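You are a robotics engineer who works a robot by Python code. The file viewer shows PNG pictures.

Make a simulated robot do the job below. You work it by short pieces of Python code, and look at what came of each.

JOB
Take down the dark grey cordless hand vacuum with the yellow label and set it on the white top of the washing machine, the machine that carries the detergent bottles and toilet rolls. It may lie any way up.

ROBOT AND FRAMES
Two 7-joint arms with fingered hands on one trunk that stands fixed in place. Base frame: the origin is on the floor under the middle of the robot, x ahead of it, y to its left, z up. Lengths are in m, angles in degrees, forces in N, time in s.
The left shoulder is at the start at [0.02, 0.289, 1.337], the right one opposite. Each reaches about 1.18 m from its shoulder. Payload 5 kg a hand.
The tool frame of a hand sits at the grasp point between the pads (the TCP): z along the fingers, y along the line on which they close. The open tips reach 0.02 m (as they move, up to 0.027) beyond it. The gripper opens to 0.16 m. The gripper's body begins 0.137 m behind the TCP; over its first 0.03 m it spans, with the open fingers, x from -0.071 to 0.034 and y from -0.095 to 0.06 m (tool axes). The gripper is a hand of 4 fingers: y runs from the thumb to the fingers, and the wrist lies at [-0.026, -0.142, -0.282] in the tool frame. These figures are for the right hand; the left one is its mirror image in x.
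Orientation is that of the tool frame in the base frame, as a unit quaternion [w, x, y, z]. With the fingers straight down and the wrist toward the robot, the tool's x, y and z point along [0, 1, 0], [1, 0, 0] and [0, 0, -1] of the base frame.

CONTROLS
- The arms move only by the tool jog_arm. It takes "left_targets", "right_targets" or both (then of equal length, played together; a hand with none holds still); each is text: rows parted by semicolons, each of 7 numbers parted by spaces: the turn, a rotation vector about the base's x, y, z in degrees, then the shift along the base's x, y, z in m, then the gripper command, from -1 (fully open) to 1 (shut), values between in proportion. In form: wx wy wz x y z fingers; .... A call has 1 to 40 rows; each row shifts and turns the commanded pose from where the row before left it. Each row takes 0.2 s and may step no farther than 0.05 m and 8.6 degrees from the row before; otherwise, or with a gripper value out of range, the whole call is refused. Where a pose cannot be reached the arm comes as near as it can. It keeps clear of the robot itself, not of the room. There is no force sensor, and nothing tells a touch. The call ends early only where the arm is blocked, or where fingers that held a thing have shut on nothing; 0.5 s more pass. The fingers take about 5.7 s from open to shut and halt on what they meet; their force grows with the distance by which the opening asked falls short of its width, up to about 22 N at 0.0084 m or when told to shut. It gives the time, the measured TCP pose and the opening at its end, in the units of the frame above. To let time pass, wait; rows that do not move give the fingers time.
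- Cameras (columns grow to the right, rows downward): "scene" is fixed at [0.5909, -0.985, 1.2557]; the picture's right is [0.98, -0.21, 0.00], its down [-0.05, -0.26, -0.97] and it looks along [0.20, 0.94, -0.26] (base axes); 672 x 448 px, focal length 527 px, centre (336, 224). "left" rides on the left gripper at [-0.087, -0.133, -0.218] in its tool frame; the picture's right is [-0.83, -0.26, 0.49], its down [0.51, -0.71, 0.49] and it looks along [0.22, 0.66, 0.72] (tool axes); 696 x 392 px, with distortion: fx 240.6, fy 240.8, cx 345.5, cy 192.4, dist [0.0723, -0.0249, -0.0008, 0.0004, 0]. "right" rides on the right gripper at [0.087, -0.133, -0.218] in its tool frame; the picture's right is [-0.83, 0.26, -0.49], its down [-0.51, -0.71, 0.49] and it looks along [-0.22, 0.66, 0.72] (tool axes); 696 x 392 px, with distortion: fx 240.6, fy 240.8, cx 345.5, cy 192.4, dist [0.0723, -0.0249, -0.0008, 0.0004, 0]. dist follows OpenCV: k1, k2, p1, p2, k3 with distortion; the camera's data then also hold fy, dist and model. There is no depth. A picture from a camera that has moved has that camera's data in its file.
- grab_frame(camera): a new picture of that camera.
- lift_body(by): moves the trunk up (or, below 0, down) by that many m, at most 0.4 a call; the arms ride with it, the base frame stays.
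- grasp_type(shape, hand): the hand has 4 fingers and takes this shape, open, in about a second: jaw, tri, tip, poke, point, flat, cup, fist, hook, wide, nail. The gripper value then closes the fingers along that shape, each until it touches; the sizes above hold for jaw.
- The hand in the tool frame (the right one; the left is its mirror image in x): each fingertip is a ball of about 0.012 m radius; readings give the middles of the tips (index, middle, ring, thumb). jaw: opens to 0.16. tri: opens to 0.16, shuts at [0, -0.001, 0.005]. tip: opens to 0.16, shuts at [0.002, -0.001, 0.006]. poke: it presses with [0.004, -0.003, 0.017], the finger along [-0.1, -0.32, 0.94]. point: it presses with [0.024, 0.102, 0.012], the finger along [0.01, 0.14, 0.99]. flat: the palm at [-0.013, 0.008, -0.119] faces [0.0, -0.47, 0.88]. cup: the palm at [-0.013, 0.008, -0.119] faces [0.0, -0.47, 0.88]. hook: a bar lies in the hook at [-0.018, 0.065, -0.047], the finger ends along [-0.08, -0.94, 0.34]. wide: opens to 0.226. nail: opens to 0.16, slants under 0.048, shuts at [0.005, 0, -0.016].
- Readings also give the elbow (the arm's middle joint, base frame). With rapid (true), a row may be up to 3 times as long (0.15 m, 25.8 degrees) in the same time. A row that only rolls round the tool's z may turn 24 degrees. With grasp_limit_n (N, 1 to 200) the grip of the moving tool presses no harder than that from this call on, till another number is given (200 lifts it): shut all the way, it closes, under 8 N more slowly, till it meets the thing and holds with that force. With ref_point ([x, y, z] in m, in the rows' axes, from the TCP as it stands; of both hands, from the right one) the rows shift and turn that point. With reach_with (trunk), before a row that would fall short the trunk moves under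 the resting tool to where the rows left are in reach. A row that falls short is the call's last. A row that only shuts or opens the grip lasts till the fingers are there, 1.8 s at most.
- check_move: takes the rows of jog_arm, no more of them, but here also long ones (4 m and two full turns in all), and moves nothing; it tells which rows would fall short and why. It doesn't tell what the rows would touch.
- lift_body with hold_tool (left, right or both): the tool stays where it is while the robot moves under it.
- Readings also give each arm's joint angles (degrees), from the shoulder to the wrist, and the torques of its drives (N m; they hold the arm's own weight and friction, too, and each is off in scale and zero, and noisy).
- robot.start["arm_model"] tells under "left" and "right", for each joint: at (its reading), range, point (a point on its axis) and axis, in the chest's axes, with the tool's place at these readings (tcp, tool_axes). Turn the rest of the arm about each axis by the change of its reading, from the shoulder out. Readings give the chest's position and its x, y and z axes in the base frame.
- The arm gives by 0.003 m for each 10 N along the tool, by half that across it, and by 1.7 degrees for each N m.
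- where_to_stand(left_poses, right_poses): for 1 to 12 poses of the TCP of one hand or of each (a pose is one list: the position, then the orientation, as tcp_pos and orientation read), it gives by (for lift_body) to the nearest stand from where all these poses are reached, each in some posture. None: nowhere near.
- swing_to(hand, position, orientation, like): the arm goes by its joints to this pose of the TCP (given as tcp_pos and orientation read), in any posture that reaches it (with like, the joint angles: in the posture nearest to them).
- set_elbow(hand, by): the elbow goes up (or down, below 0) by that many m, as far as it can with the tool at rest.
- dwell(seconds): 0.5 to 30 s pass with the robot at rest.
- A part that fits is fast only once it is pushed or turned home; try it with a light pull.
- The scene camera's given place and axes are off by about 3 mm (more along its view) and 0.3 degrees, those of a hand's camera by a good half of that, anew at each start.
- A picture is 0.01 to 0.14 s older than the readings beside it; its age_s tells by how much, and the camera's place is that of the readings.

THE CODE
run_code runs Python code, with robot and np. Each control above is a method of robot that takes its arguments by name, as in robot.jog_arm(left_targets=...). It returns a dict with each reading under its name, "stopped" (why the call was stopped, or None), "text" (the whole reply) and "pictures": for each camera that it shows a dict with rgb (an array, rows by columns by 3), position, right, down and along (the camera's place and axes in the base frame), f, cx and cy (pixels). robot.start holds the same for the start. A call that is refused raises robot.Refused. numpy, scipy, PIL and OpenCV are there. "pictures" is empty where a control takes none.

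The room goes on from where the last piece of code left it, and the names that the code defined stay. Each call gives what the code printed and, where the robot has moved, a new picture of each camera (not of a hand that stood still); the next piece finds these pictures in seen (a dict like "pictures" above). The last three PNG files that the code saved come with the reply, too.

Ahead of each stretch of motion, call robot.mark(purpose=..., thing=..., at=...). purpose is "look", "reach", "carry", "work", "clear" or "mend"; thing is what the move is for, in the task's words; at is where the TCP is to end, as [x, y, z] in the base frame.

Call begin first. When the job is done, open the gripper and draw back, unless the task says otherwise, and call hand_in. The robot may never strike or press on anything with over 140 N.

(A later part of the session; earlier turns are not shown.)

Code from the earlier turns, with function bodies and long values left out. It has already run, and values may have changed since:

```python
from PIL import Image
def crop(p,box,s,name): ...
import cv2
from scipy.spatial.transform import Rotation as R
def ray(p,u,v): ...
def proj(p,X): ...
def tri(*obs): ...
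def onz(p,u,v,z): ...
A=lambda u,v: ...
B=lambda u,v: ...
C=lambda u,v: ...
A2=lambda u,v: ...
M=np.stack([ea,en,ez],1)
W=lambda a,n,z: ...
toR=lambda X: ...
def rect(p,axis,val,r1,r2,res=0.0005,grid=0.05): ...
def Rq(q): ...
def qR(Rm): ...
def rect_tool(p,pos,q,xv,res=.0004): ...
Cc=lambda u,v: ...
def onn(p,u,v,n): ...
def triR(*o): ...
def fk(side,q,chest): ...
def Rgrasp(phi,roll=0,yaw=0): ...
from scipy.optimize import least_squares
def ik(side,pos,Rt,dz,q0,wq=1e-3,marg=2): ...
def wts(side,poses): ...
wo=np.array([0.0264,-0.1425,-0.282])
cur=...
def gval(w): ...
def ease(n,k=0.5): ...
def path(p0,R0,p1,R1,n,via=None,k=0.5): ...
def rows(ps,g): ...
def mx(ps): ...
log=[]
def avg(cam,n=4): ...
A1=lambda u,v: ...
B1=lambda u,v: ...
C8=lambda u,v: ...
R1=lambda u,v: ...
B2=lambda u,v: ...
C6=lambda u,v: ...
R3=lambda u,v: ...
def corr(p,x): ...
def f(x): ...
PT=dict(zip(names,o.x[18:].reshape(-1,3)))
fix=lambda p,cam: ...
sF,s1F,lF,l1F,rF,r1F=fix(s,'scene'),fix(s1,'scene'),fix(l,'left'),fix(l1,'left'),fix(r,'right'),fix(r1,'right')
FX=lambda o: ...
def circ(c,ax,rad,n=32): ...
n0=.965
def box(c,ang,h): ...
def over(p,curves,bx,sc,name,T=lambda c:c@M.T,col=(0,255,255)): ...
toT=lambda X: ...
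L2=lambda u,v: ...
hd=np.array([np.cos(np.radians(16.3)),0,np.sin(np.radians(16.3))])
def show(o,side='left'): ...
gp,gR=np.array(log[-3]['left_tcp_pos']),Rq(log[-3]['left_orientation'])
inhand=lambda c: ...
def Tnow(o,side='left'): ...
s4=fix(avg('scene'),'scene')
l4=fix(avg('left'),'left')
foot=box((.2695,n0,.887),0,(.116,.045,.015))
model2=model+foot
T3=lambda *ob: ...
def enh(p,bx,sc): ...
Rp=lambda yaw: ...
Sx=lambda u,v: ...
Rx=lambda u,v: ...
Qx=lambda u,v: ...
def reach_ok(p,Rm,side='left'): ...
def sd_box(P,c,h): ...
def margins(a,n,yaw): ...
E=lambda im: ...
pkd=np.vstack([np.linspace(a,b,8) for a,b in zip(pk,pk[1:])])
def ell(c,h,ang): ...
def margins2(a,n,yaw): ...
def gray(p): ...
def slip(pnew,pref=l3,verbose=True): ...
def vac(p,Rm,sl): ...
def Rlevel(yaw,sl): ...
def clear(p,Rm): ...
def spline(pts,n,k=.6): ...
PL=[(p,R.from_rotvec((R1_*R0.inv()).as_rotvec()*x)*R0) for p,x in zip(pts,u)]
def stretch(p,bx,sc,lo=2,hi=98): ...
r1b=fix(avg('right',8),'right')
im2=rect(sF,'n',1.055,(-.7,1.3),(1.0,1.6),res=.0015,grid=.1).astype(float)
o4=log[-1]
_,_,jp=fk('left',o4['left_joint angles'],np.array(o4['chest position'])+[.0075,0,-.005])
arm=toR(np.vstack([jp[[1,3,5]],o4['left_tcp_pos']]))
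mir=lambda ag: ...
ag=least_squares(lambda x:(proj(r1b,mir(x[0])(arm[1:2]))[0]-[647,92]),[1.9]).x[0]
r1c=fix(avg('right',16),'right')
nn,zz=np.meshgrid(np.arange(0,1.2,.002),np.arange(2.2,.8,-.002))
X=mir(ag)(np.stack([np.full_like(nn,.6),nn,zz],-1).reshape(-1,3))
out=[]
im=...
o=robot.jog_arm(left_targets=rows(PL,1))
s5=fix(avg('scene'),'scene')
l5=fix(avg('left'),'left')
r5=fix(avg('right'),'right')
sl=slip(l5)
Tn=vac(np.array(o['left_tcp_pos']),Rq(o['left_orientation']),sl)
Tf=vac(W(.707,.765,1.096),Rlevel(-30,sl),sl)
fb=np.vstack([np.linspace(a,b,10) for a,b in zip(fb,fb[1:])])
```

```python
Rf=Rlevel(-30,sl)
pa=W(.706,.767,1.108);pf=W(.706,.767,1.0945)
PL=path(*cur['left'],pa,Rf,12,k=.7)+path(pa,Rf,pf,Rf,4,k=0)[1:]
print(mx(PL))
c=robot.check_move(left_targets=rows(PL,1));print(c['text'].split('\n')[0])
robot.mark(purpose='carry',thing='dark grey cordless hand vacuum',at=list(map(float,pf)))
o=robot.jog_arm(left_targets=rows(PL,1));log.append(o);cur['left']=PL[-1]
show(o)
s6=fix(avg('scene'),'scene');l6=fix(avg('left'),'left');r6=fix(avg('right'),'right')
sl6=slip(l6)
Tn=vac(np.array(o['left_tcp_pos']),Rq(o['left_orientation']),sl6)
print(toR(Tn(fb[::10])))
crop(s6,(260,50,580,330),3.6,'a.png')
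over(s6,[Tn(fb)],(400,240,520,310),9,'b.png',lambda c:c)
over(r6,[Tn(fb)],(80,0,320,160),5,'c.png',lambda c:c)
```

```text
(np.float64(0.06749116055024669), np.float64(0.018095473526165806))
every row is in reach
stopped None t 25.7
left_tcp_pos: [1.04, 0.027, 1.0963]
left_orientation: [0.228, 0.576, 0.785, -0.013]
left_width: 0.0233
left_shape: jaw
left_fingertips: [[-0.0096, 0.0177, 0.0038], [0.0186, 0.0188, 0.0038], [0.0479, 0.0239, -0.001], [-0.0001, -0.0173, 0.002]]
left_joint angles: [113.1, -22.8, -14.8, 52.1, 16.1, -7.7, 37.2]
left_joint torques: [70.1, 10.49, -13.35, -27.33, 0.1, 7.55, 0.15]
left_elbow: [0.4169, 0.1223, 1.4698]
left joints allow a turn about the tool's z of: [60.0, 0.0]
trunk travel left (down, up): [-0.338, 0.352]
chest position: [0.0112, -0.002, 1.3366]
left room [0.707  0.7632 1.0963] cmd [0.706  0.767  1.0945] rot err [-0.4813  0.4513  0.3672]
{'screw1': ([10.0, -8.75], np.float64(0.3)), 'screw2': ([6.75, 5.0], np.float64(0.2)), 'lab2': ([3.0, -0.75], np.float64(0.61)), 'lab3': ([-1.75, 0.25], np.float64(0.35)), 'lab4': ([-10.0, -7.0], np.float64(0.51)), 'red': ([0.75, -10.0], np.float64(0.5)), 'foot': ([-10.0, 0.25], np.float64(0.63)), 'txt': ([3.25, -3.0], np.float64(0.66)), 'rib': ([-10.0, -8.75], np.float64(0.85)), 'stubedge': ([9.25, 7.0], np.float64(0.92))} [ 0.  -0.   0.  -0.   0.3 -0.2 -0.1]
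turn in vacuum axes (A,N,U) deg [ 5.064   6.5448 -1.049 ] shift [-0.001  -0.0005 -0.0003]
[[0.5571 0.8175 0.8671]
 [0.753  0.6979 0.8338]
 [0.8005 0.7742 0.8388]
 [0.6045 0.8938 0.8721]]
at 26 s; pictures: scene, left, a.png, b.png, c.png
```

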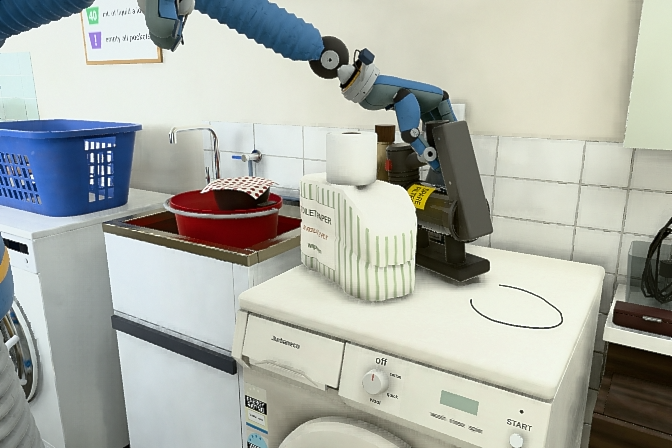

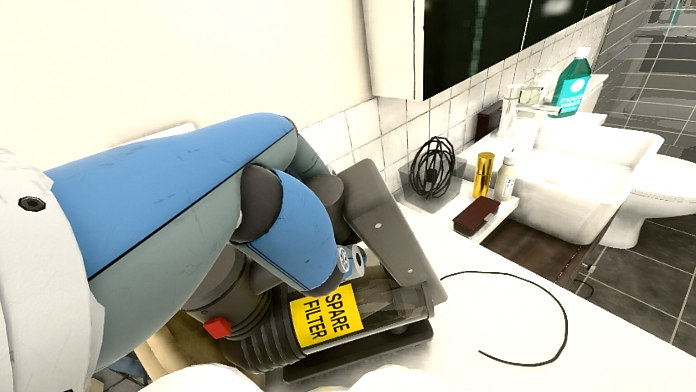

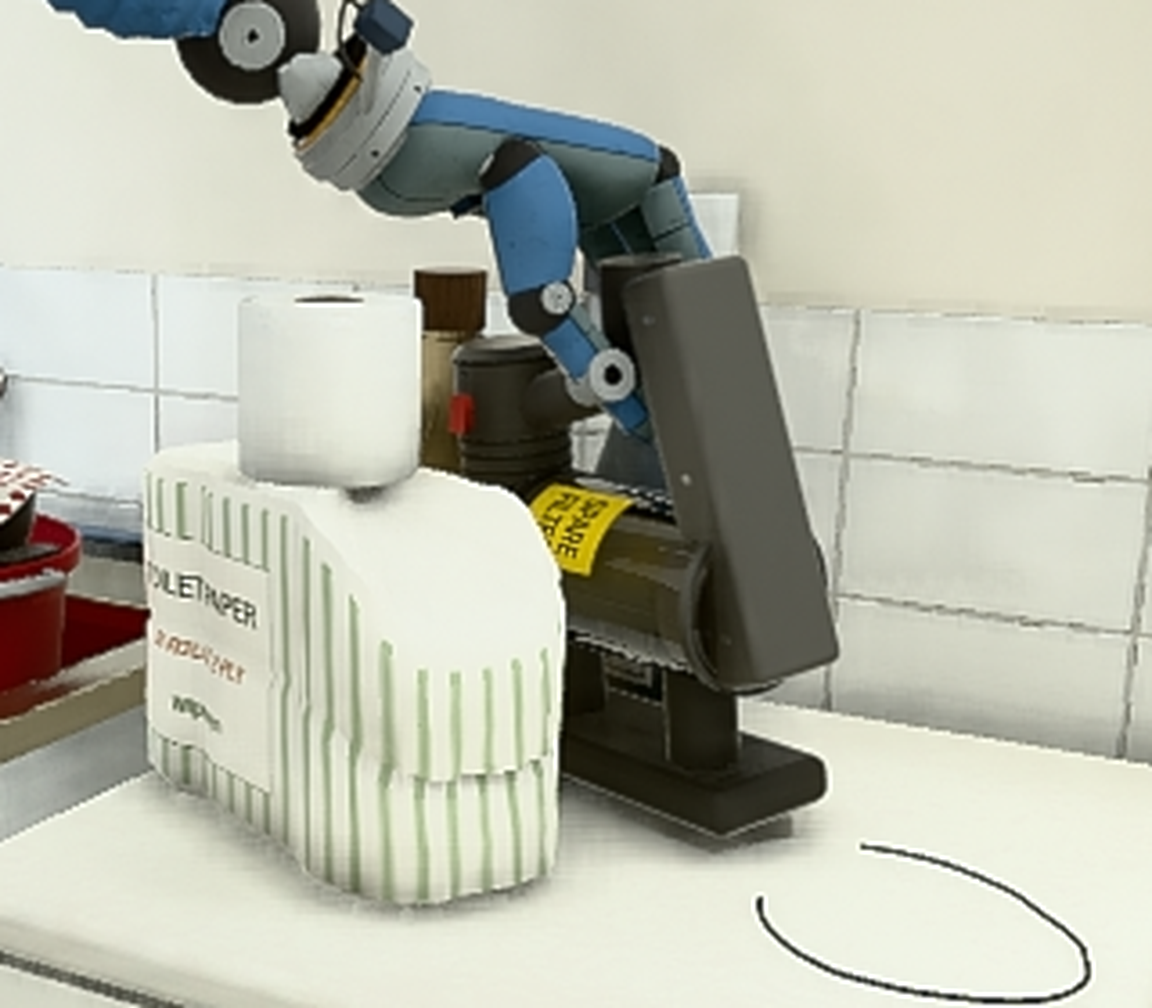

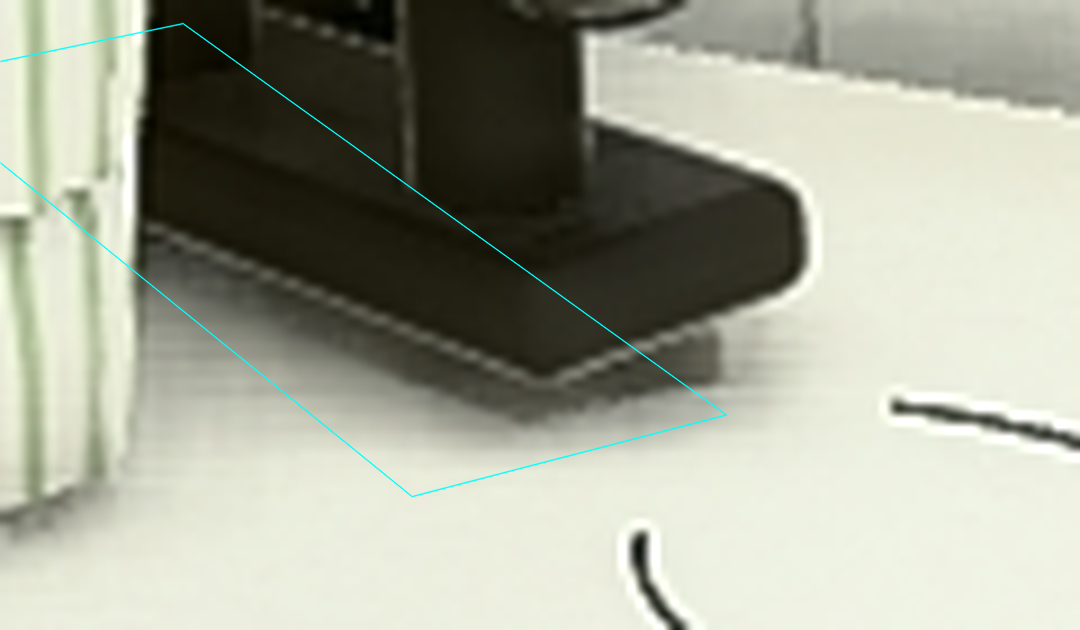

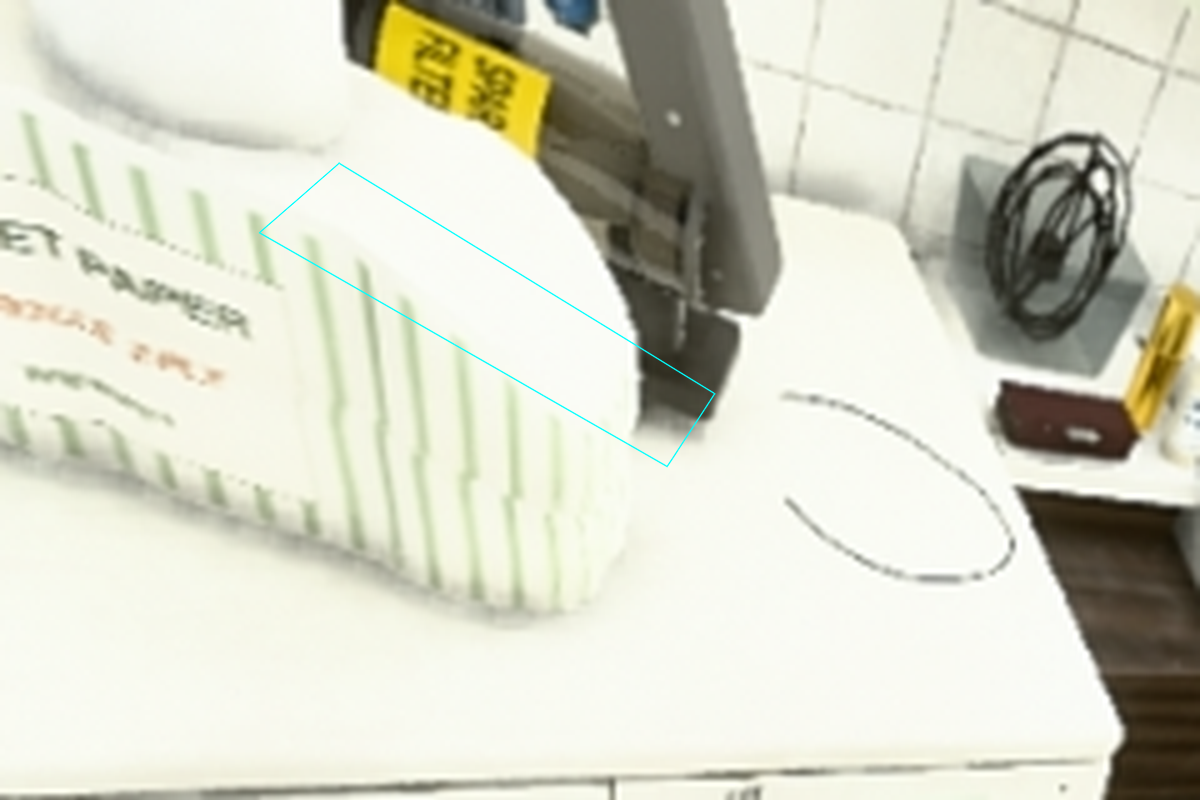

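```python
crop(l6,(150,140,470,392),4.2,'a.png')
d=np.abs(s6['rgb'].astype(int)-s4['rgb'].astype(int)).max(2)
im=np.hstack([np.clip(d*5,0,255).astype(np.uint8)[100:340,280:580,None].repeat(3,2),s6['rgb'][100:340,280:580]])
Image.fromarray(im).resize((1500,600),Image.LANCZOS).save('b.png')
Image.fromarray(((np.array(Image.fromarray(s6['rgb']).crop((370,110,510,290)).resize((980,1260),Image.LANCZOS))/255.)**.6*255).astype(np.uint8)).save('c.png')
```

```text
at 26 s; pictures: a.png, b.png, c.png
```

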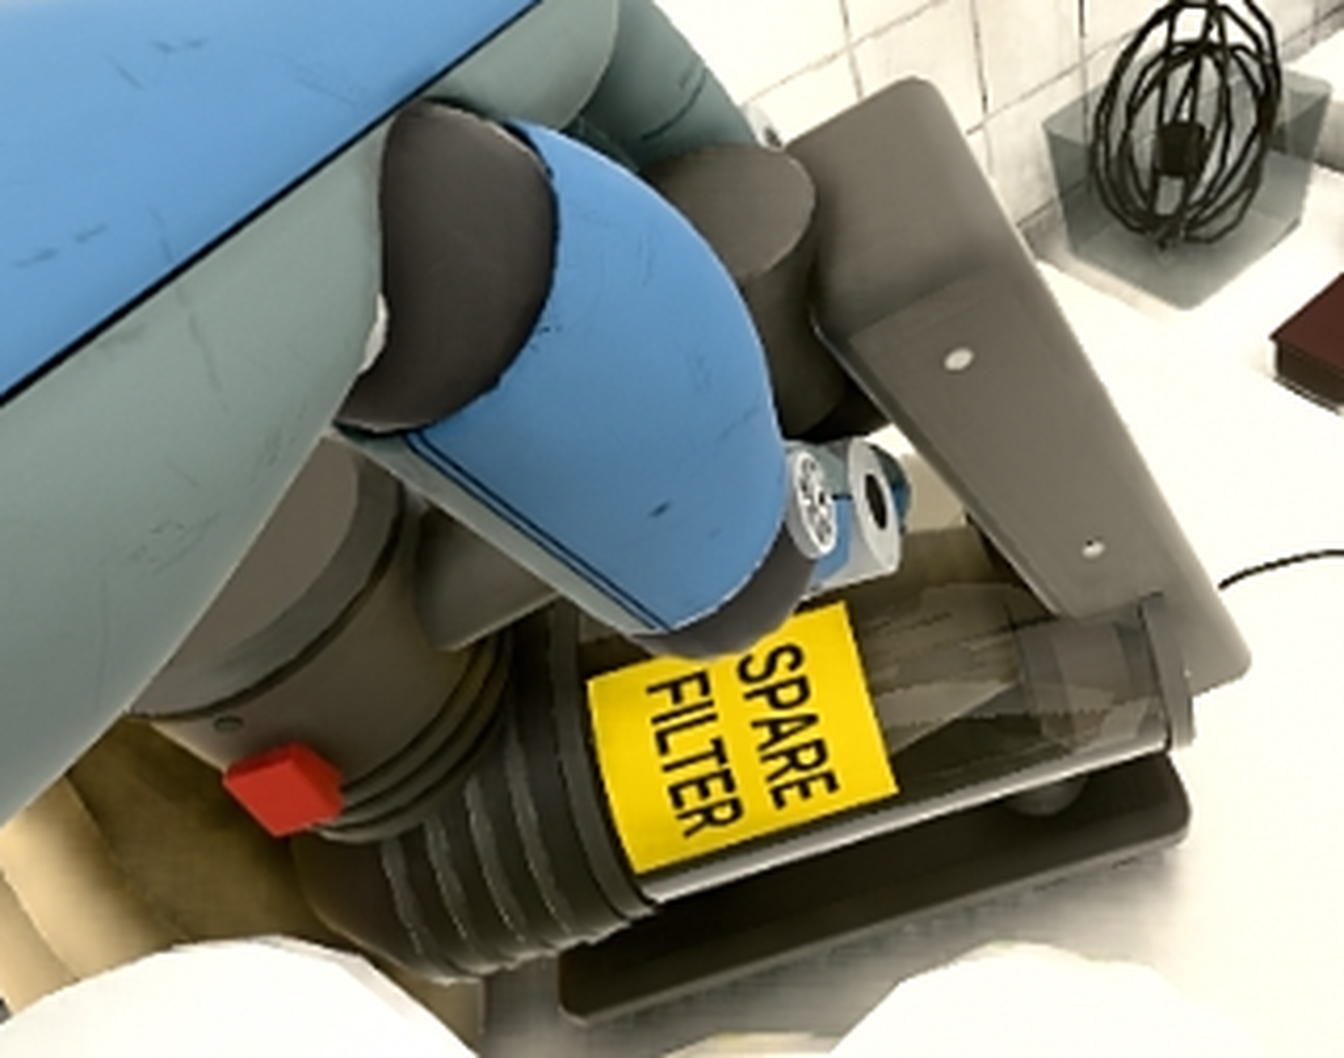

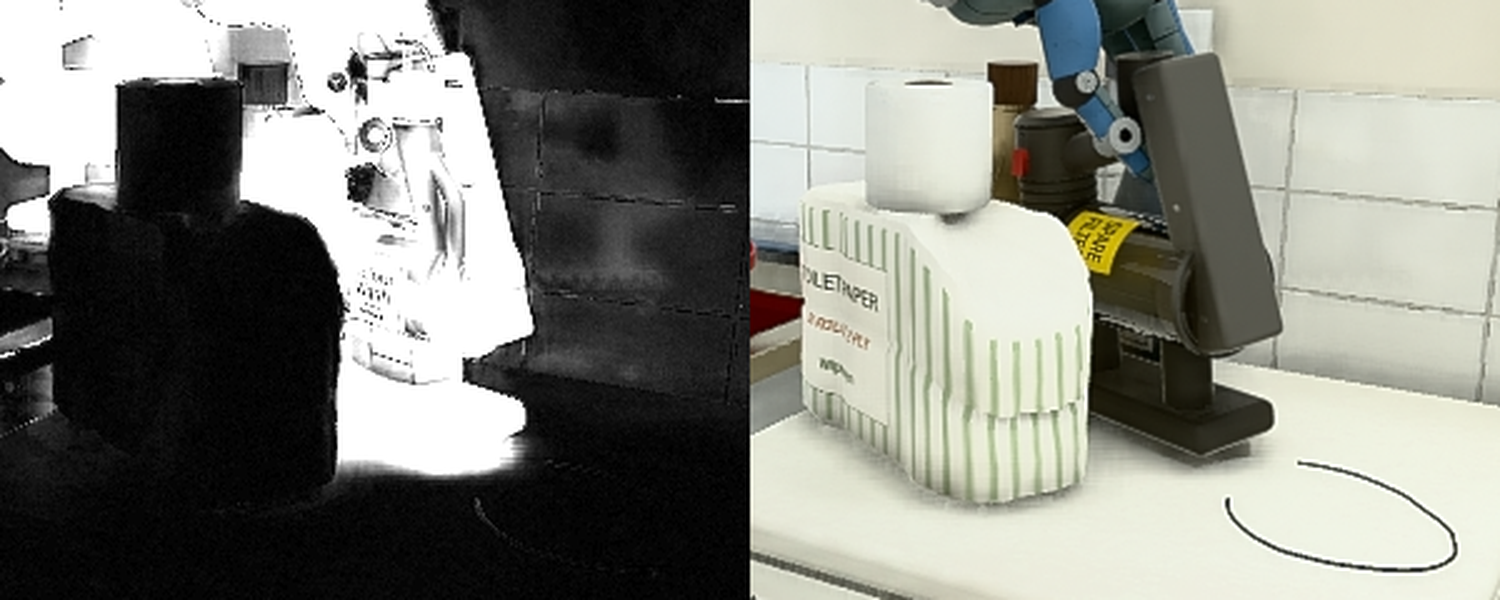

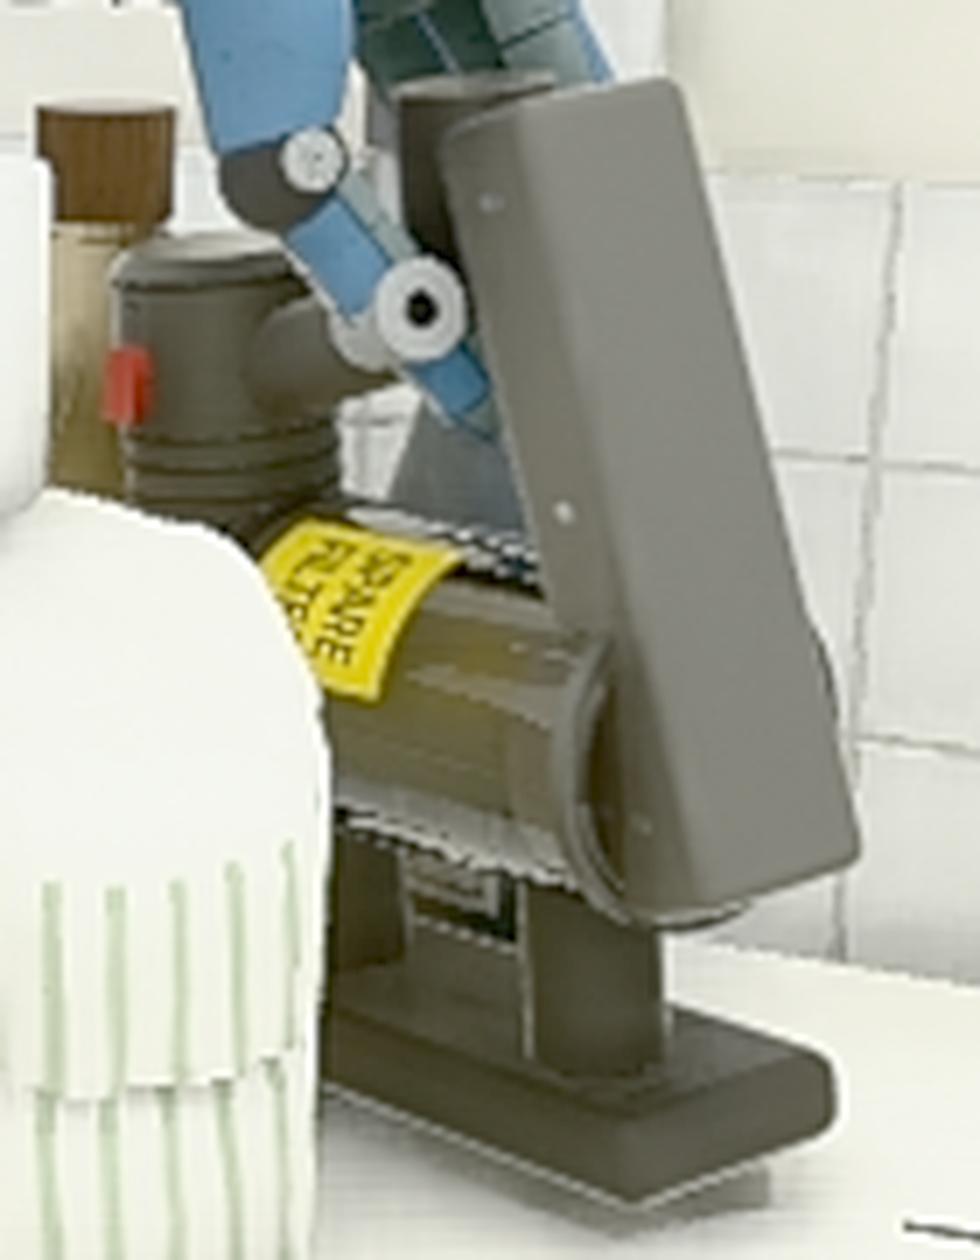

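```python
L6=lambda u,v:(l6,150+u/4.2-.5,140+v/4.2-.5)
S6=lambda u,v:(s6,370+u/7-.5,110+v/7-.5)
V={k:toR(PT[k]) for k in ('screw1','screw2','lab1','lab2','lab3','lab4','red','batc','shelf')}
def fitpose(obs_,o,x0=None):
    p_,R_=np.array(o['left_tcp_pos']),Rq(o['left_orientation'])
    f=lambda x:np.concatenate([proj(c,vac(p_,R_,x)(V[k]))[0]-[u,v] for k,(c,u,v) in obs_])
    r_=least_squares(f,np.zeros(6) if x0 is None else x0,loss='soft_l1',x_scale=.01);print(r_.fun.round(1))
    T=vac(p_,R_,r_.x)
    Rv=R_*R.from_rotvec(r_.x[:3])*gR.inv()
    print('yaw,about N,about A',R.from_matrix(M.T@Rv.as_matrix()@M).as_euler('ZYX',degrees=True))
    print('foot corners',toR(T(np.array([(.1535,n0-.045,.872),(.3855,n0-.045,.872),(.3855,n0+.045,.872),(.1535,n0+.045,.872)]))))
    print('handle in tool',[R.from_rotvec(r_.x[:3]).apply(inhand(np.array([.273,.965,1.1222])+h*hd))+r_.x[3:] for h in (0,-.05)])
    return r_.x,T
ob6=[('screw1',L6(958,358)),('screw2',L6(1093,547)),('lab1',L6(588,682)),('lab2',L6(843,602)),('lab3',L6(899,793)),('lab4',L6(637,874)),('red',L6(283,795)),('batc',L6(1253,673)),('shelf',L6(1188,838)),
 ('screw1',S6(488,203)),('screw2',S6(564,512)),('lab2',S6(462,552)),('lab3',S6(377,700)),('red',S6(122,386))]
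sl6,T6=fitpose(ob6,log[-1])
over(l6,model2,(150,140,470,392),4.2,'a.png',T6);over(s6,model2,(370,110,510,290),6,'b.png',T6)
```

```text
[-0.2 -0.1 -0.   0.   0.  -0.4  0.3 -0.4 -0.2  0.6 -0.   0.1  0.2  0.4
  0.1  0.1 -0.1 -0.1 -0.1  0.1  0.2  0.3  0.4 -0.2 -0.6 -0.4  0.3  0.1]
yaw,about N,about A [-27.887   -2.2503   6.0656]
foot corners [[0.5714 0.812  0.851 ]
 [0.7763 0.7035 0.8601]
 [0.8179 0.7828 0.8696]
 [0.613  0.8912 0.8605]]
handle in tool [array([ 0.026 ,  0.0033, -0.0241]), array([ 0.0759,  0.004 , -0.027 ])]
at 26 s; pictures: a.png, b.png
```

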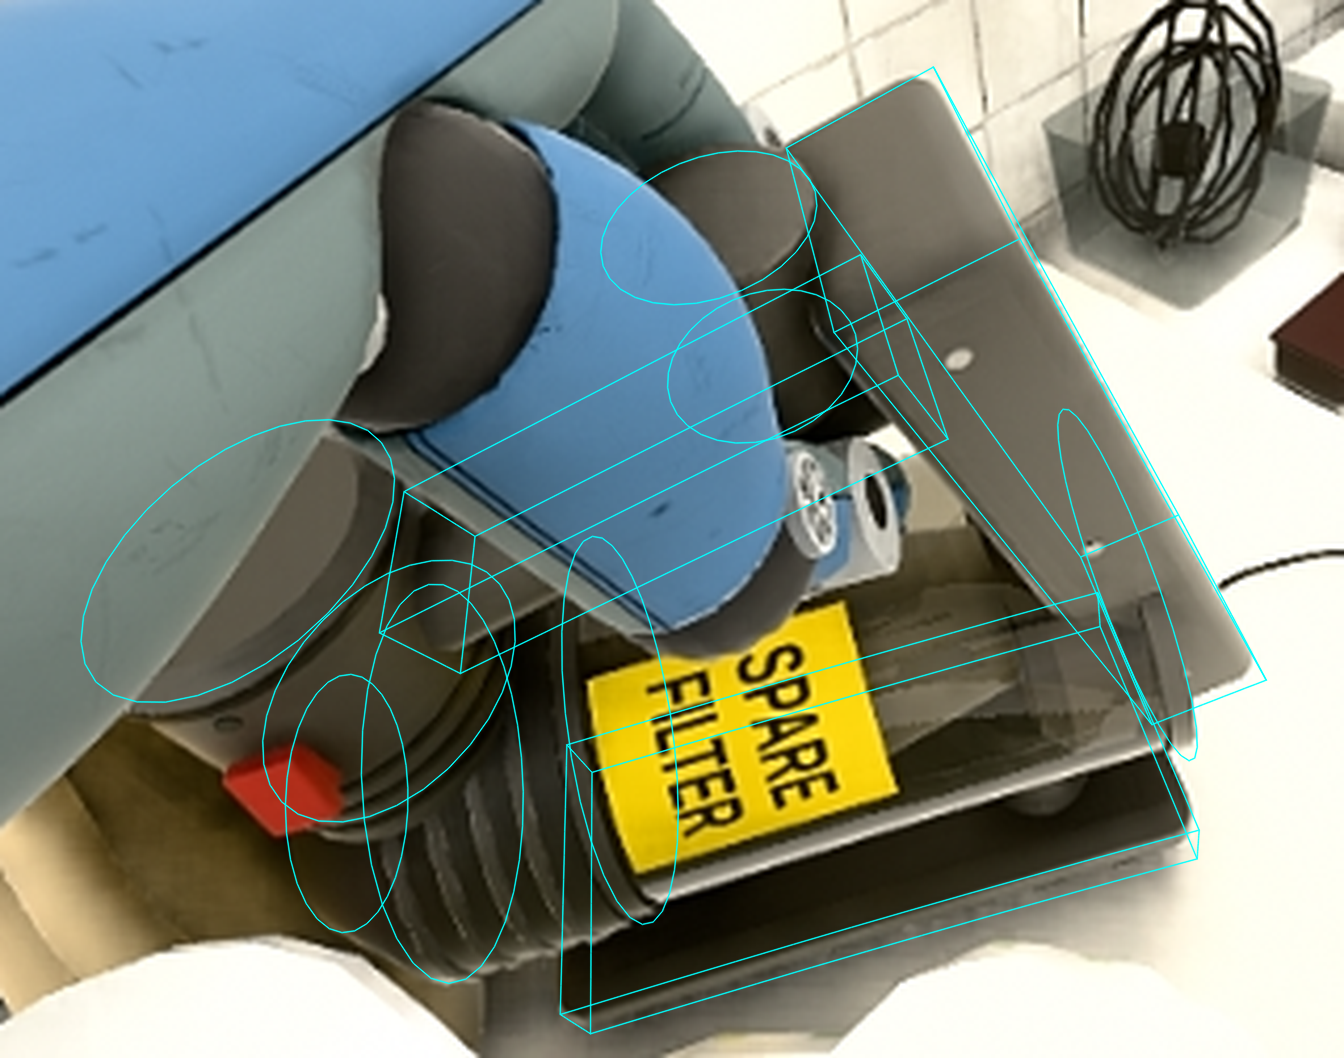

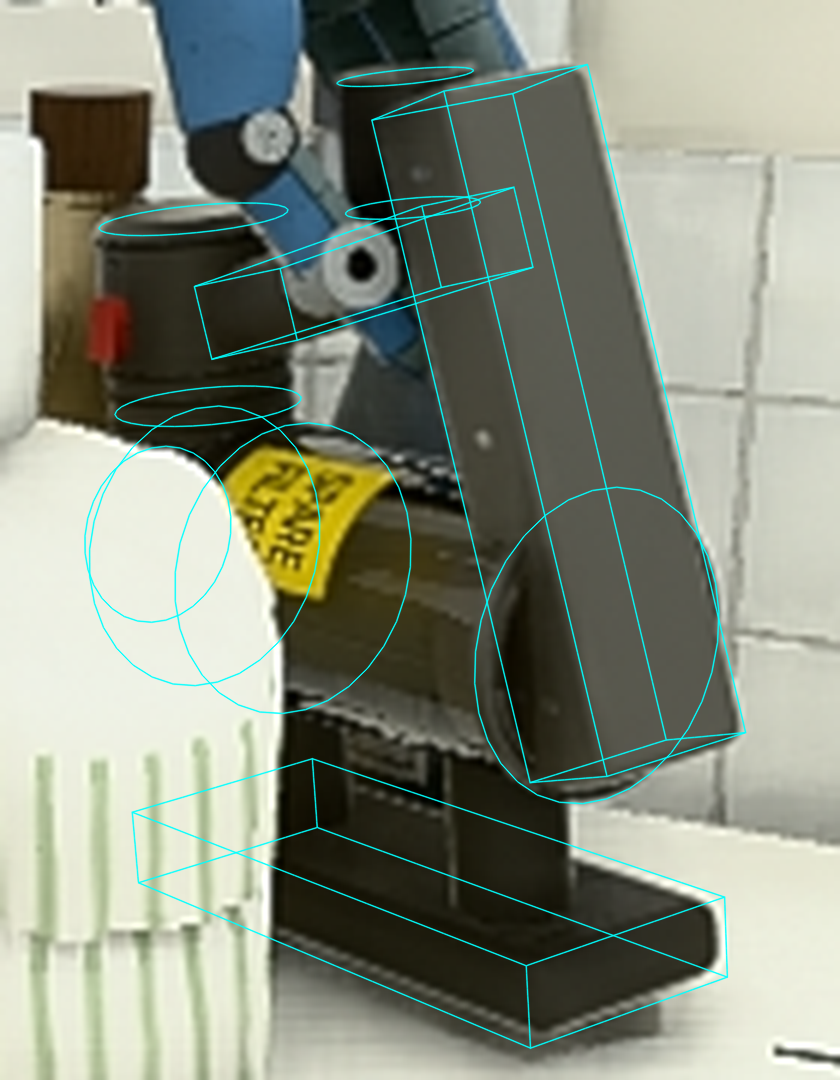

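```python
o6=log[-1];pa_,Ra_=np.array(o6['left_tcp_pos']),Rq(o6['left_orientation'])
fc=np.array([[.2695,n0,.872]])
print('foot centre now',toR(T6(fc)))
Rn=Rlevel(-29,sl6);tgt=W(.701,.781,.8495)
pn=tgt-vac(np.zeros(3),Rn,sl6)(fc)[0]
print('TCP',toR(pa_),'->',toR(pn),np.round(margins2(.701+.0045,.781-.0025,-29),3))
dR=Rn*Ra_.inv()
p0,R0=cur['left'];p1=p0+pn-pa_
PL=path(p0,R0,p1,dR*R0,8,via=p0+.75*(pn-pa_)*[1,1,0]+[0,0,.004],k=.7)
for p,Rm in PL: print(toR(vac(p-p0+pa_,Rm*R0.inv()*Ra_,sl6)(fb[::10]))[:,2])
c=robot.check_move(left_targets=rows(PL,1));print(c['text'].split('\n')[0])
if 'every row is in reach' in c['text']:
    robot.mark(purpose='mend',thing='dark grey cordless hand vacuum',at=list(map(float,p1)))
    o=robot.jog_arm(left_targets=rows(PL,1));log.append(o);cur['left']=PL[-1]
    show(o)
    s7=fix(avg('scene'),'scene');l7=fix(avg('left'),'left')
    T7=vac(np.array(o['left_tcp_pos']),Rq(o['left_orientation']),sl6)
    crop(l7,(150,140,470,392),4.2,'a.png')
    Image.fromarray(((np.array(Image.fromarray(s7['rgb']).crop((370,110,510,290)).resize((980,1260),Image.LANCZOS))/255.)**.6*255).astype(np.uint8)).save('b.png')
```

```text
foot centre now [[0.6947 0.7974 0.8603]]
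TCP [0.707  0.7632 1.0963] -> [0.7329 0.7639 1.0855] [0.043 0.022 0.017 0.018 0.046]
[0.851  0.8601 0.8696 0.8605]
[0.852  0.8604 0.8693 0.8608]
[0.8533 0.8607 0.8685 0.8611]
[0.8543 0.8604 0.8667 0.8607]
[0.8546 0.8591 0.8638 0.8593]
[0.8539 0.8568 0.86   0.857 ]
[0.8524 0.854  0.8558 0.8541]
[0.8507 0.8513 0.8519 0.8513]
[0.8495 0.8495 0.8495 0.8495]
every row is in reach
stopped None t 28.2
left_tcp_pos: [1.0585, 0.0103, 1.0868]
left_orientation: [0.184, 0.588, 0.787, -0.037]
left_width: 0.0182
left_shape: jaw
left_fingertips: [[-0.0109, 0.0163, 0.0054], [0.0186, 0.0164, 0.0043], [0.0478, 0.0214, -0.0004], [0.0001, -0.0154, 0.0015]]
left_joint angles: [103.8, -20.4, -19.5, 31.0, 14.6, -24.9, 38.6]
left_joint torques: [65.03, 7.63, -10.16, -24.16, -0.4, 5.35, 0.13]
left_elbow: [0.44, 0.1445, 1.406]
left joints allow a turn about the tool's z of: [30.0, 0.0]
trunk travel left (down, up): [-0.338, 0.352]
chest position: [0.0109, -0.0021, 1.3367]
left room [0.7319 0.7648 1.0868] cmd [0.7319 0.7677 1.0837] rot err [ 0.5524  0.2505 -0.0689]
at 28 s; pictures: scene, left, a.png, b.png
```

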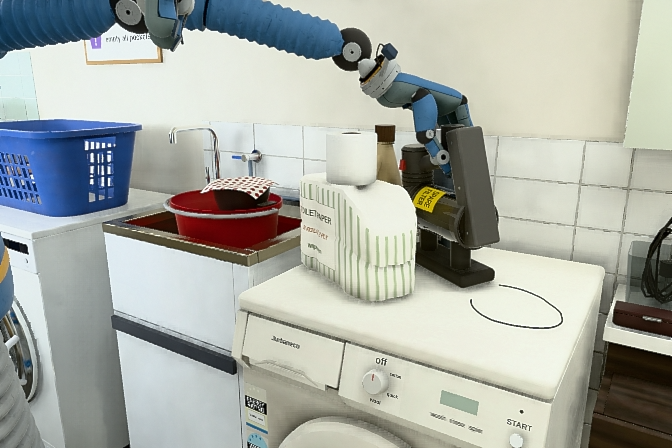

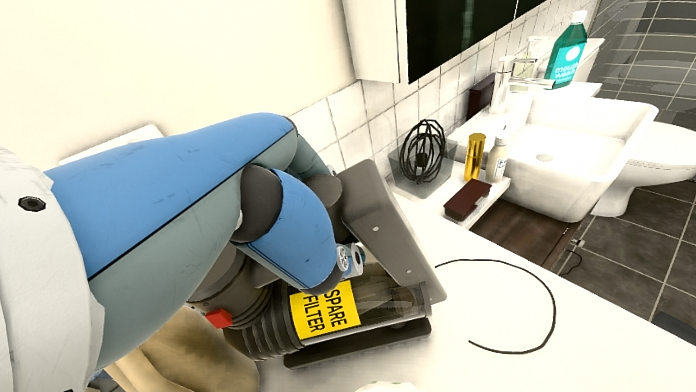

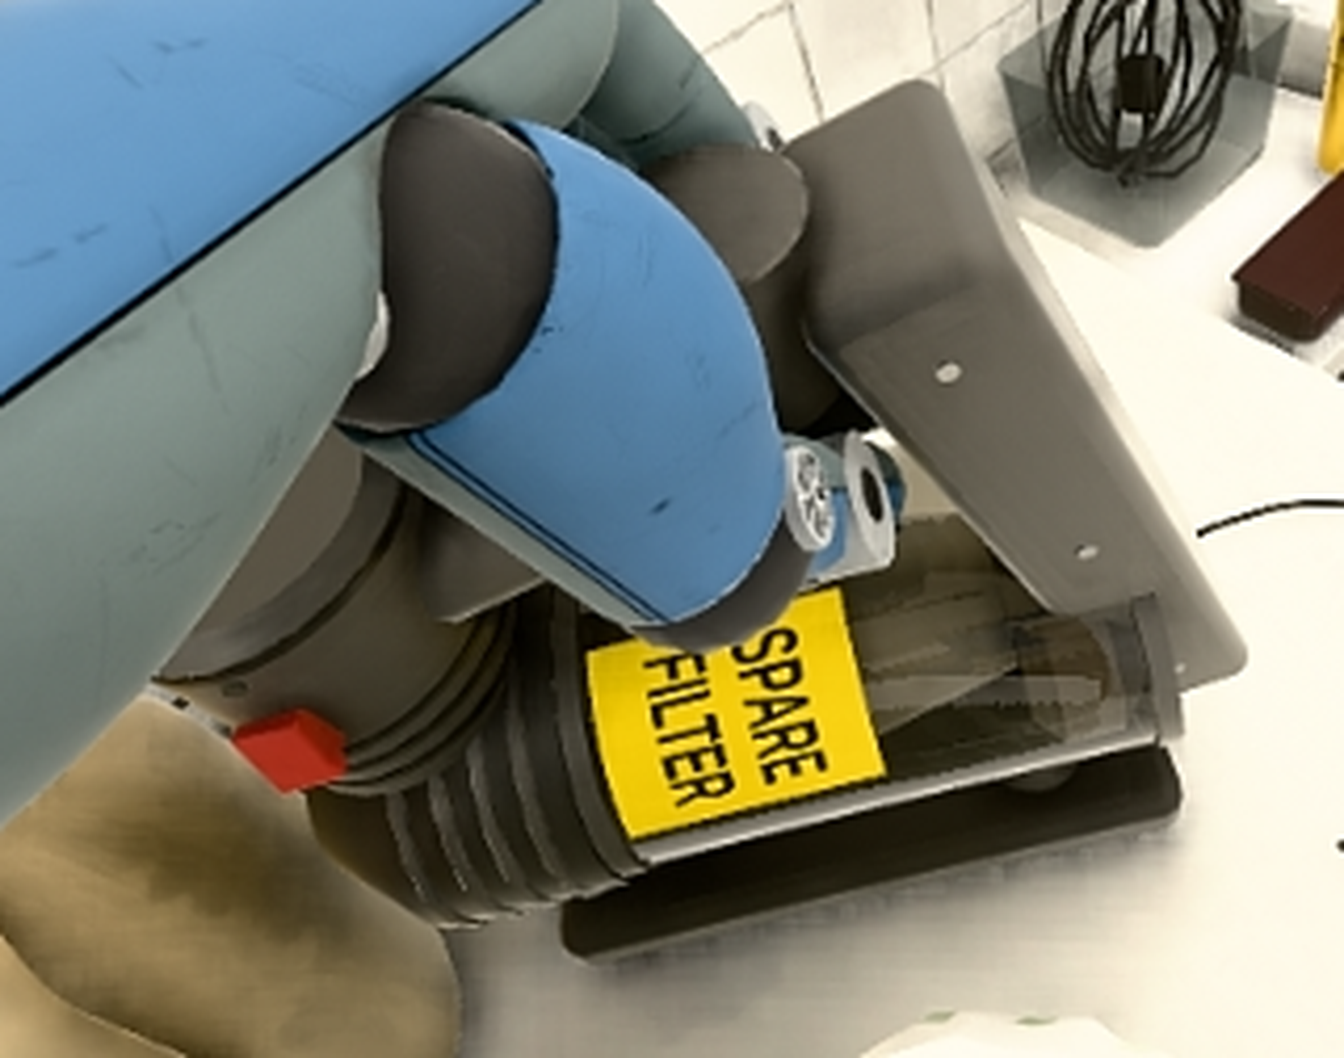

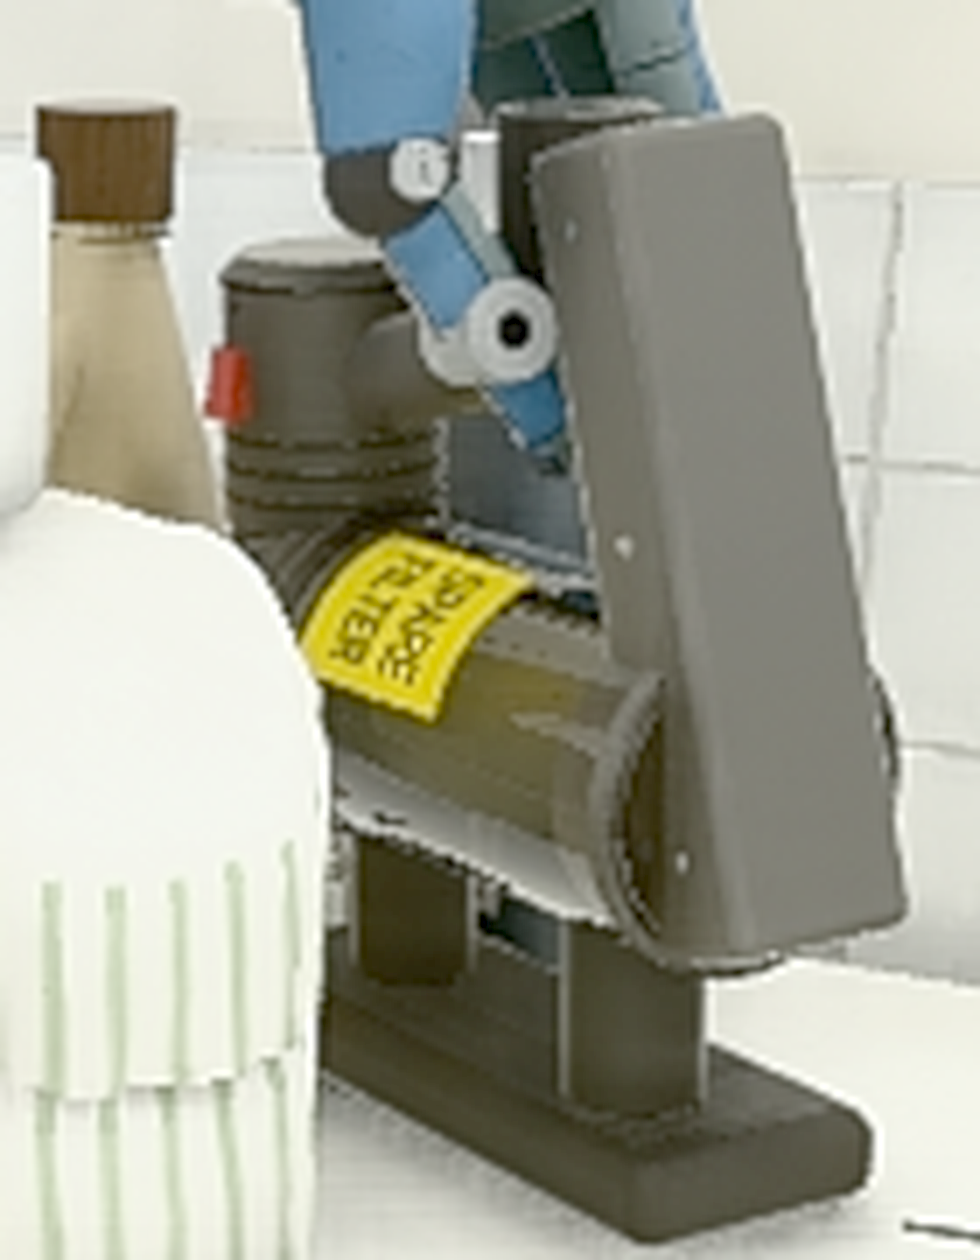

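```python
L7=lambda u,v:(l7,150+u/4.2-.5,140+v/4.2-.5)
S7=lambda u,v:(s7,370+u/7-.5,110+v/7-.5)
ob7=[('screw1',L7(947,372)),('screw2',L7(1086,551)),('lab1',L7(585,652)),('lab2',L7(838,588)),('lab3',L7(886,774)),('lab4',L7(632,839)),('red',L7(290,755)),('batc',L7(1249,668)),('shelf',L7(1181,812)),
 ('screw1',S7(571,229)),('screw2',S7(625,546)),('lab2',S7(535,578)),('lab3',S7(435,722)),('red',S7(225,386))]
sl7,T7=fitpose(ob7,log[-1],sl6)
o7=log[-1];pa_,Ra_=np.array(o7['left_tcp_pos']),Rq(o7['left_orientation'])
O_=T7(np.array([[0,n0,1.]]))[0];E_=np.stack([T7(np.array([[0,n0,1.]])+e)[0]-O_ for e in np.eye(3)],1)
toV=lambda X:(X-O_)@E_
def handpts(w):
    d=(w-.066)/2;o=[]
    for x,xb,ex in ((-.010,-.022,0),(.019,.019,.008),(.048,.06,.015)):
        ch_=np.array([(x,.045+d,.006),((5*x+xb)/6,.055+ex/2+.85*d,-.017),((x+xb)/2,.063+ex+.55*d,-.058),(xb,.04,-.125)])
        o+=[np.linspace(a,b,6) for a,b in zip(ch_,ch_[1:])]
    ch_=np.array([(0,-.047-d,.005),(0,-.061-.6*d,-.027),(-.006,-.065-.2*d,-.082),(-.01,-.055,-.14)])
    return np.vstack(o),np.vstack([np.linspace(a,b,6) for a,b in zip(ch_,ch_[1:])])
def dvac(X):
    Vx=toV(X)
    b=R.from_euler('y',15.8,degrees=True).apply(Vx-[.363,0,.076]);d=np.abs(b)-[.0195,.0305,.114];db=np.linalg.norm(np.maximum(d,0),axis=1)
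    ds=np.hypot(np.maximum(np.hypot(Vx[:,0]-.294,Vx[:,1])-.0235,0),np.maximum(np.abs(Vx[:,2]-.16)-.03,0))
    h=Vx-[.273,0,.1222];dh=np.linalg.norm(h-np.outer(np.clip(h@hd,-.08,.06),hd),axis=1)-.0175
    return np.array([db.min(),ds.min(),dh.min()])
for w in (.066,.075,.085):
  print(w)
  for dz in (0,.02,.04,.06,.08,.1):
    f_,t_=[Ra_.apply(x)+pa_+E_@[-.35*dz,0,dz] for x in handpts(w)]
    print(dz,dvac(f_)-.013,dvac(t_)-.016,round((np.linalg.norm(toR(f_)[:,:2]-[.638,.947],axis=1)-.04-.013).min(),3))
```

```text
[-0.2  0.1  0.3 -0.4  0.4 -0.5  0.3 -0.8  0.   0.1 -0.3 -0.9 -0.8  0.6
  0.5 -0.2 -0.2  0.6 -0.1  0.5  0.2  0.7  0.2  0.2 -0.6 -0.3 -0.8  0.5]
yaw,about N,about A [-32.8606  -0.2057   3.764 ]
foot corners [[0.5892 0.8217 0.8499]
 [0.7841 0.6959 0.8507]
 [0.8328 0.7713 0.8566]
 [0.6379 0.8972 0.8558]]
handle in tool [array([ 0.025 ,  0.0051, -0.0254]), array([ 0.0748,  0.0093, -0.0273])]
0.066
0 [0.0136 0.0088 0.0193] [0.0124 0.022  0.0239] 0.054
0.02 [0.0146 0.0108 0.0116] [0.0134 0.0111 0.0145] 0.048
0.04 [0.0157 0.0097 0.0137] [0.0146 0.0065 0.0129] 0.042
0.06 [0.0168 0.0097 0.0246] [0.0157 0.0064 0.0203] 0.037
0.08 [0.0214 0.0108 0.0403] [0.0171 0.0074 0.0338] 0.031
0.1 [0.0355 0.0183 0.0583] [0.0266 0.0103 0.0506] 0.026
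0.075
0 [0.0167 0.0103 0.0228] [0.0147 0.0252 0.0277] 0.053
0.02 [0.0176 0.015  0.0159] [0.0157 0.0152 0.0189] 0.047
0.04 [0.0186 0.0141 0.0181] [0.0167 0.011  0.0172] 0.041
0.06 [0.0196 0.0142 0.0283] [0.0178 0.0108 0.0239] 0.035
0.08 [0.0242 0.0152 0.0434] [0.019  0.0117 0.0366] 0.03
0.1 [0.0377 0.0222 0.0609] [0.0278 0.0141 0.0527] 0.024
0.085
0 [0.0193 0.0119 0.0268] [0.0178 0.0288 0.032 ] 0.052
0.02 [0.0213 0.0198 0.0207] [0.0187 0.0199 0.0238] 0.046
0.04 [0.0222 0.019  0.023 ] [0.0196 0.016  0.022 ] 0.04
0.06 [0.0232 0.0192 0.0327] [0.0206 0.0158 0.028 ] 0.034
0.08 [0.0276 0.0202 0.047 ] [0.0217 0.0164 0.0398] 0.028
0.1 [0.0405 0.0267 0.064 ] [0.0297 0.0185 0.0552] 0.023
at 28 s; pictures: none, as the robot has not moved
```

```python
edge=T7(np.array([[.27,n0-.042,.872]]))[0]
Rs=R.from_rotvec(E_[:,0]*np.radians(-3.76));O_=edge+Rs.apply(O_-edge);E_=Rs.as_matrix()@E_
for sh in (.012,.016,.02,.024):
  for pit in (0,2):
    Rh=R.from_rotvec(E_[:,0]*np.radians(pit))*Ra_
    mm=np.array([[dvac(f_).min()-.013,dvac(t_).min()-.016,(np.linalg.norm(toR(f_)[:,:2]-[.638,.947],axis=1)-.03-.013).min()] for f_,t_ in [[Rh.apply(x)+pa_+E_@[-.2*dz,sh,dz] for x in handpts(.082)] for dz in np.arange(0,.11,.01)]]).min(0)
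    print(sh,pit,mm,np.linalg.norm(pa_+E_@[0,sh,0]+Rh.apply(wo)-[.028,.283,1.335]))
p0,R0=cur['left'];p1=p0+E_@[0,.019,-.001];R1_=R.from_rotvec(E_[:,0]*np.radians(2))*R0
PL=path(p0,R0,p1,R1_,14,k=.3)
c=robot.check_move(left_targets=rows(PL+path(p1,R1_,p1+E_@[-.02,0,.11],R1_,4)[1:],gval(.082)));print(c['text'].split('\n')[0])
if 'every row is in reach' in c['text']:
    robot.mark(purpose='clear',thing='dark grey cordless hand vacuum',at=list(map(float,p1)))
    o=robot.jog_arm(left_targets=rows(PL,gval(.082)));log.append(o);cur['left']=PL[-1]
    show(o)
    s8=fix(avg('scene'),'scene');l8=fix(avg('left'),'left')
    crop(l8,(150,140,470,392),4.2,'a.png')
    Image.fromarray(((np.array(Image.fromarray(s8['rgb']).crop((370,110,510,290)).resize((980,1260),Image.LANCZOS))/255.)**.6*255).astype(np.uint8)).save('b.png')
```

```text
0.012 0 [0.0055 0.0151 0.0388] 0.8595864663488079
0.012 2 [0.0042 0.0149 0.0396] 0.8526144053330172
0.016 0 [0.0086 0.0118 0.0372] 0.8631902385646143
0.016 2 [0.0069 0.0118 0.038 ] 0.8562103817778044
0.02 0 [0.012  0.0088 0.0358] 0.8667974866002103
0.02 2 [0.01   0.0084 0.0365] 0.8598099275693512
0.024 0 [0.0156 0.0049 0.0343] 0.8704081672408913
0.024 2 [0.0133 0.0044 0.0352] 0.8634129980661235
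left hand would fall short: row 12 (row 12: the arm is stretched; short by 0.004 m and 0.0 degrees; another posture of the arm reaches the last pose; with reach_with the robot looks for a place from which the rows are in reach)
at 28 s; pictures: scene
```

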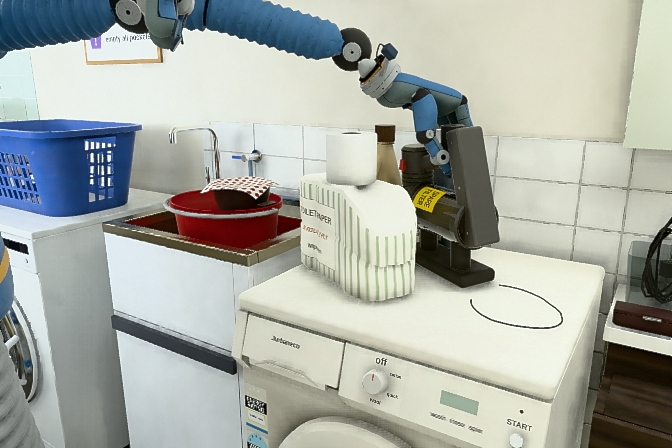

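```python
for w in (.10,.11,.12):
    mm=np.array([[dvac(f_).min()-.013,dvac(t_).min()-.016,(np.linalg.norm(toR(f_)[:,:2]-[.638,.947],axis=1)-.03-.013).min(),np.linalg.norm(toR(f_)-[.675,.915,1.065],axis=1).min()-.028] for f_,t_ in [[Ra_.apply(x)+pa_+E_@[-.25*dz,.004+.1*dz,dz] for x in handpts(w)] for dz in np.arange(0,.11,.01)]]).min(0)
    print(w,mm)
p0,R0=cur['left'];p1=p0+E_@[0,.004,0]
PL=path(p0,R0,p1,R0,16,k=.3)
c=robot.check_move(left_targets=rows(PL+path(p1,R0,p1+E_@[-.028,.011,.11],R0,4)[1:],gval(.11)));print(c['text'].split('\n')[0])
if 'every row is in reach' in c['text']:
    robot.mark(purpose='clear',thing='dark grey cordless hand vacuum',at=list(map(float,p1)))
    o=robot.jog_arm(left_targets=rows(PL,gval(.11)));log.append(o);cur['left']=PL[-1]
    show(o)
    s8=fix(avg('scene'),'scene');l8=fix(avg('left'),'left')
    crop(l8,(150,120,470,372),4.2,'a.png')
    Image.fromarray(((np.array(Image.fromarray(s8['rgb']).crop((370,110,510,290)).resize((980,1260),Image.LANCZOS))/255.)**.6*255).astype(np.uint8)).save('b.png')
```

```text
0.1 [0.0024 0.0241 0.0314 0.0508]
0.11 [0.0036 0.0281 0.0304 0.0496]
0.12 [0.0049 0.0322 0.0294 0.0487]
every row is in reach
stopped None t 33.4
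left_tcp_pos: [1.0652, 0.0107, 1.0848]
left_orientation: [0.184, 0.587, 0.787, -0.04]
left_width: 0.1086
left_shape: jaw
left_fingertips: [[-0.0108, 0.067, 0.0061], [0.0186, 0.0669, 0.0055], [0.0473, 0.0675, 0.001], [-0.0001, -0.0694, 0.0039]]
left_joint angles: [100.5, -19.1, -20.7, 24.7, 14.1, -28.1, 39.7]
left_joint torques: [63.65, 5.33, -6.84, -22.02, -0.43, 4.56, -0.12]
left_elbow: [0.4441, 0.1521, 1.3831]
left joints allow a turn about the tool's z of: [30.0, 0.0]
trunk travel left (down, up): [-0.338, 0.352]
chest position: [0.0103, -0.0032, 1.3365]
left room [0.7363 0.7698 1.0848] cmd [0.734  0.7711 1.0837] rot err [ 0.2009  0.1859 -0.0424]
at 33 s; pictures: scene, left, a.png, b.png
```

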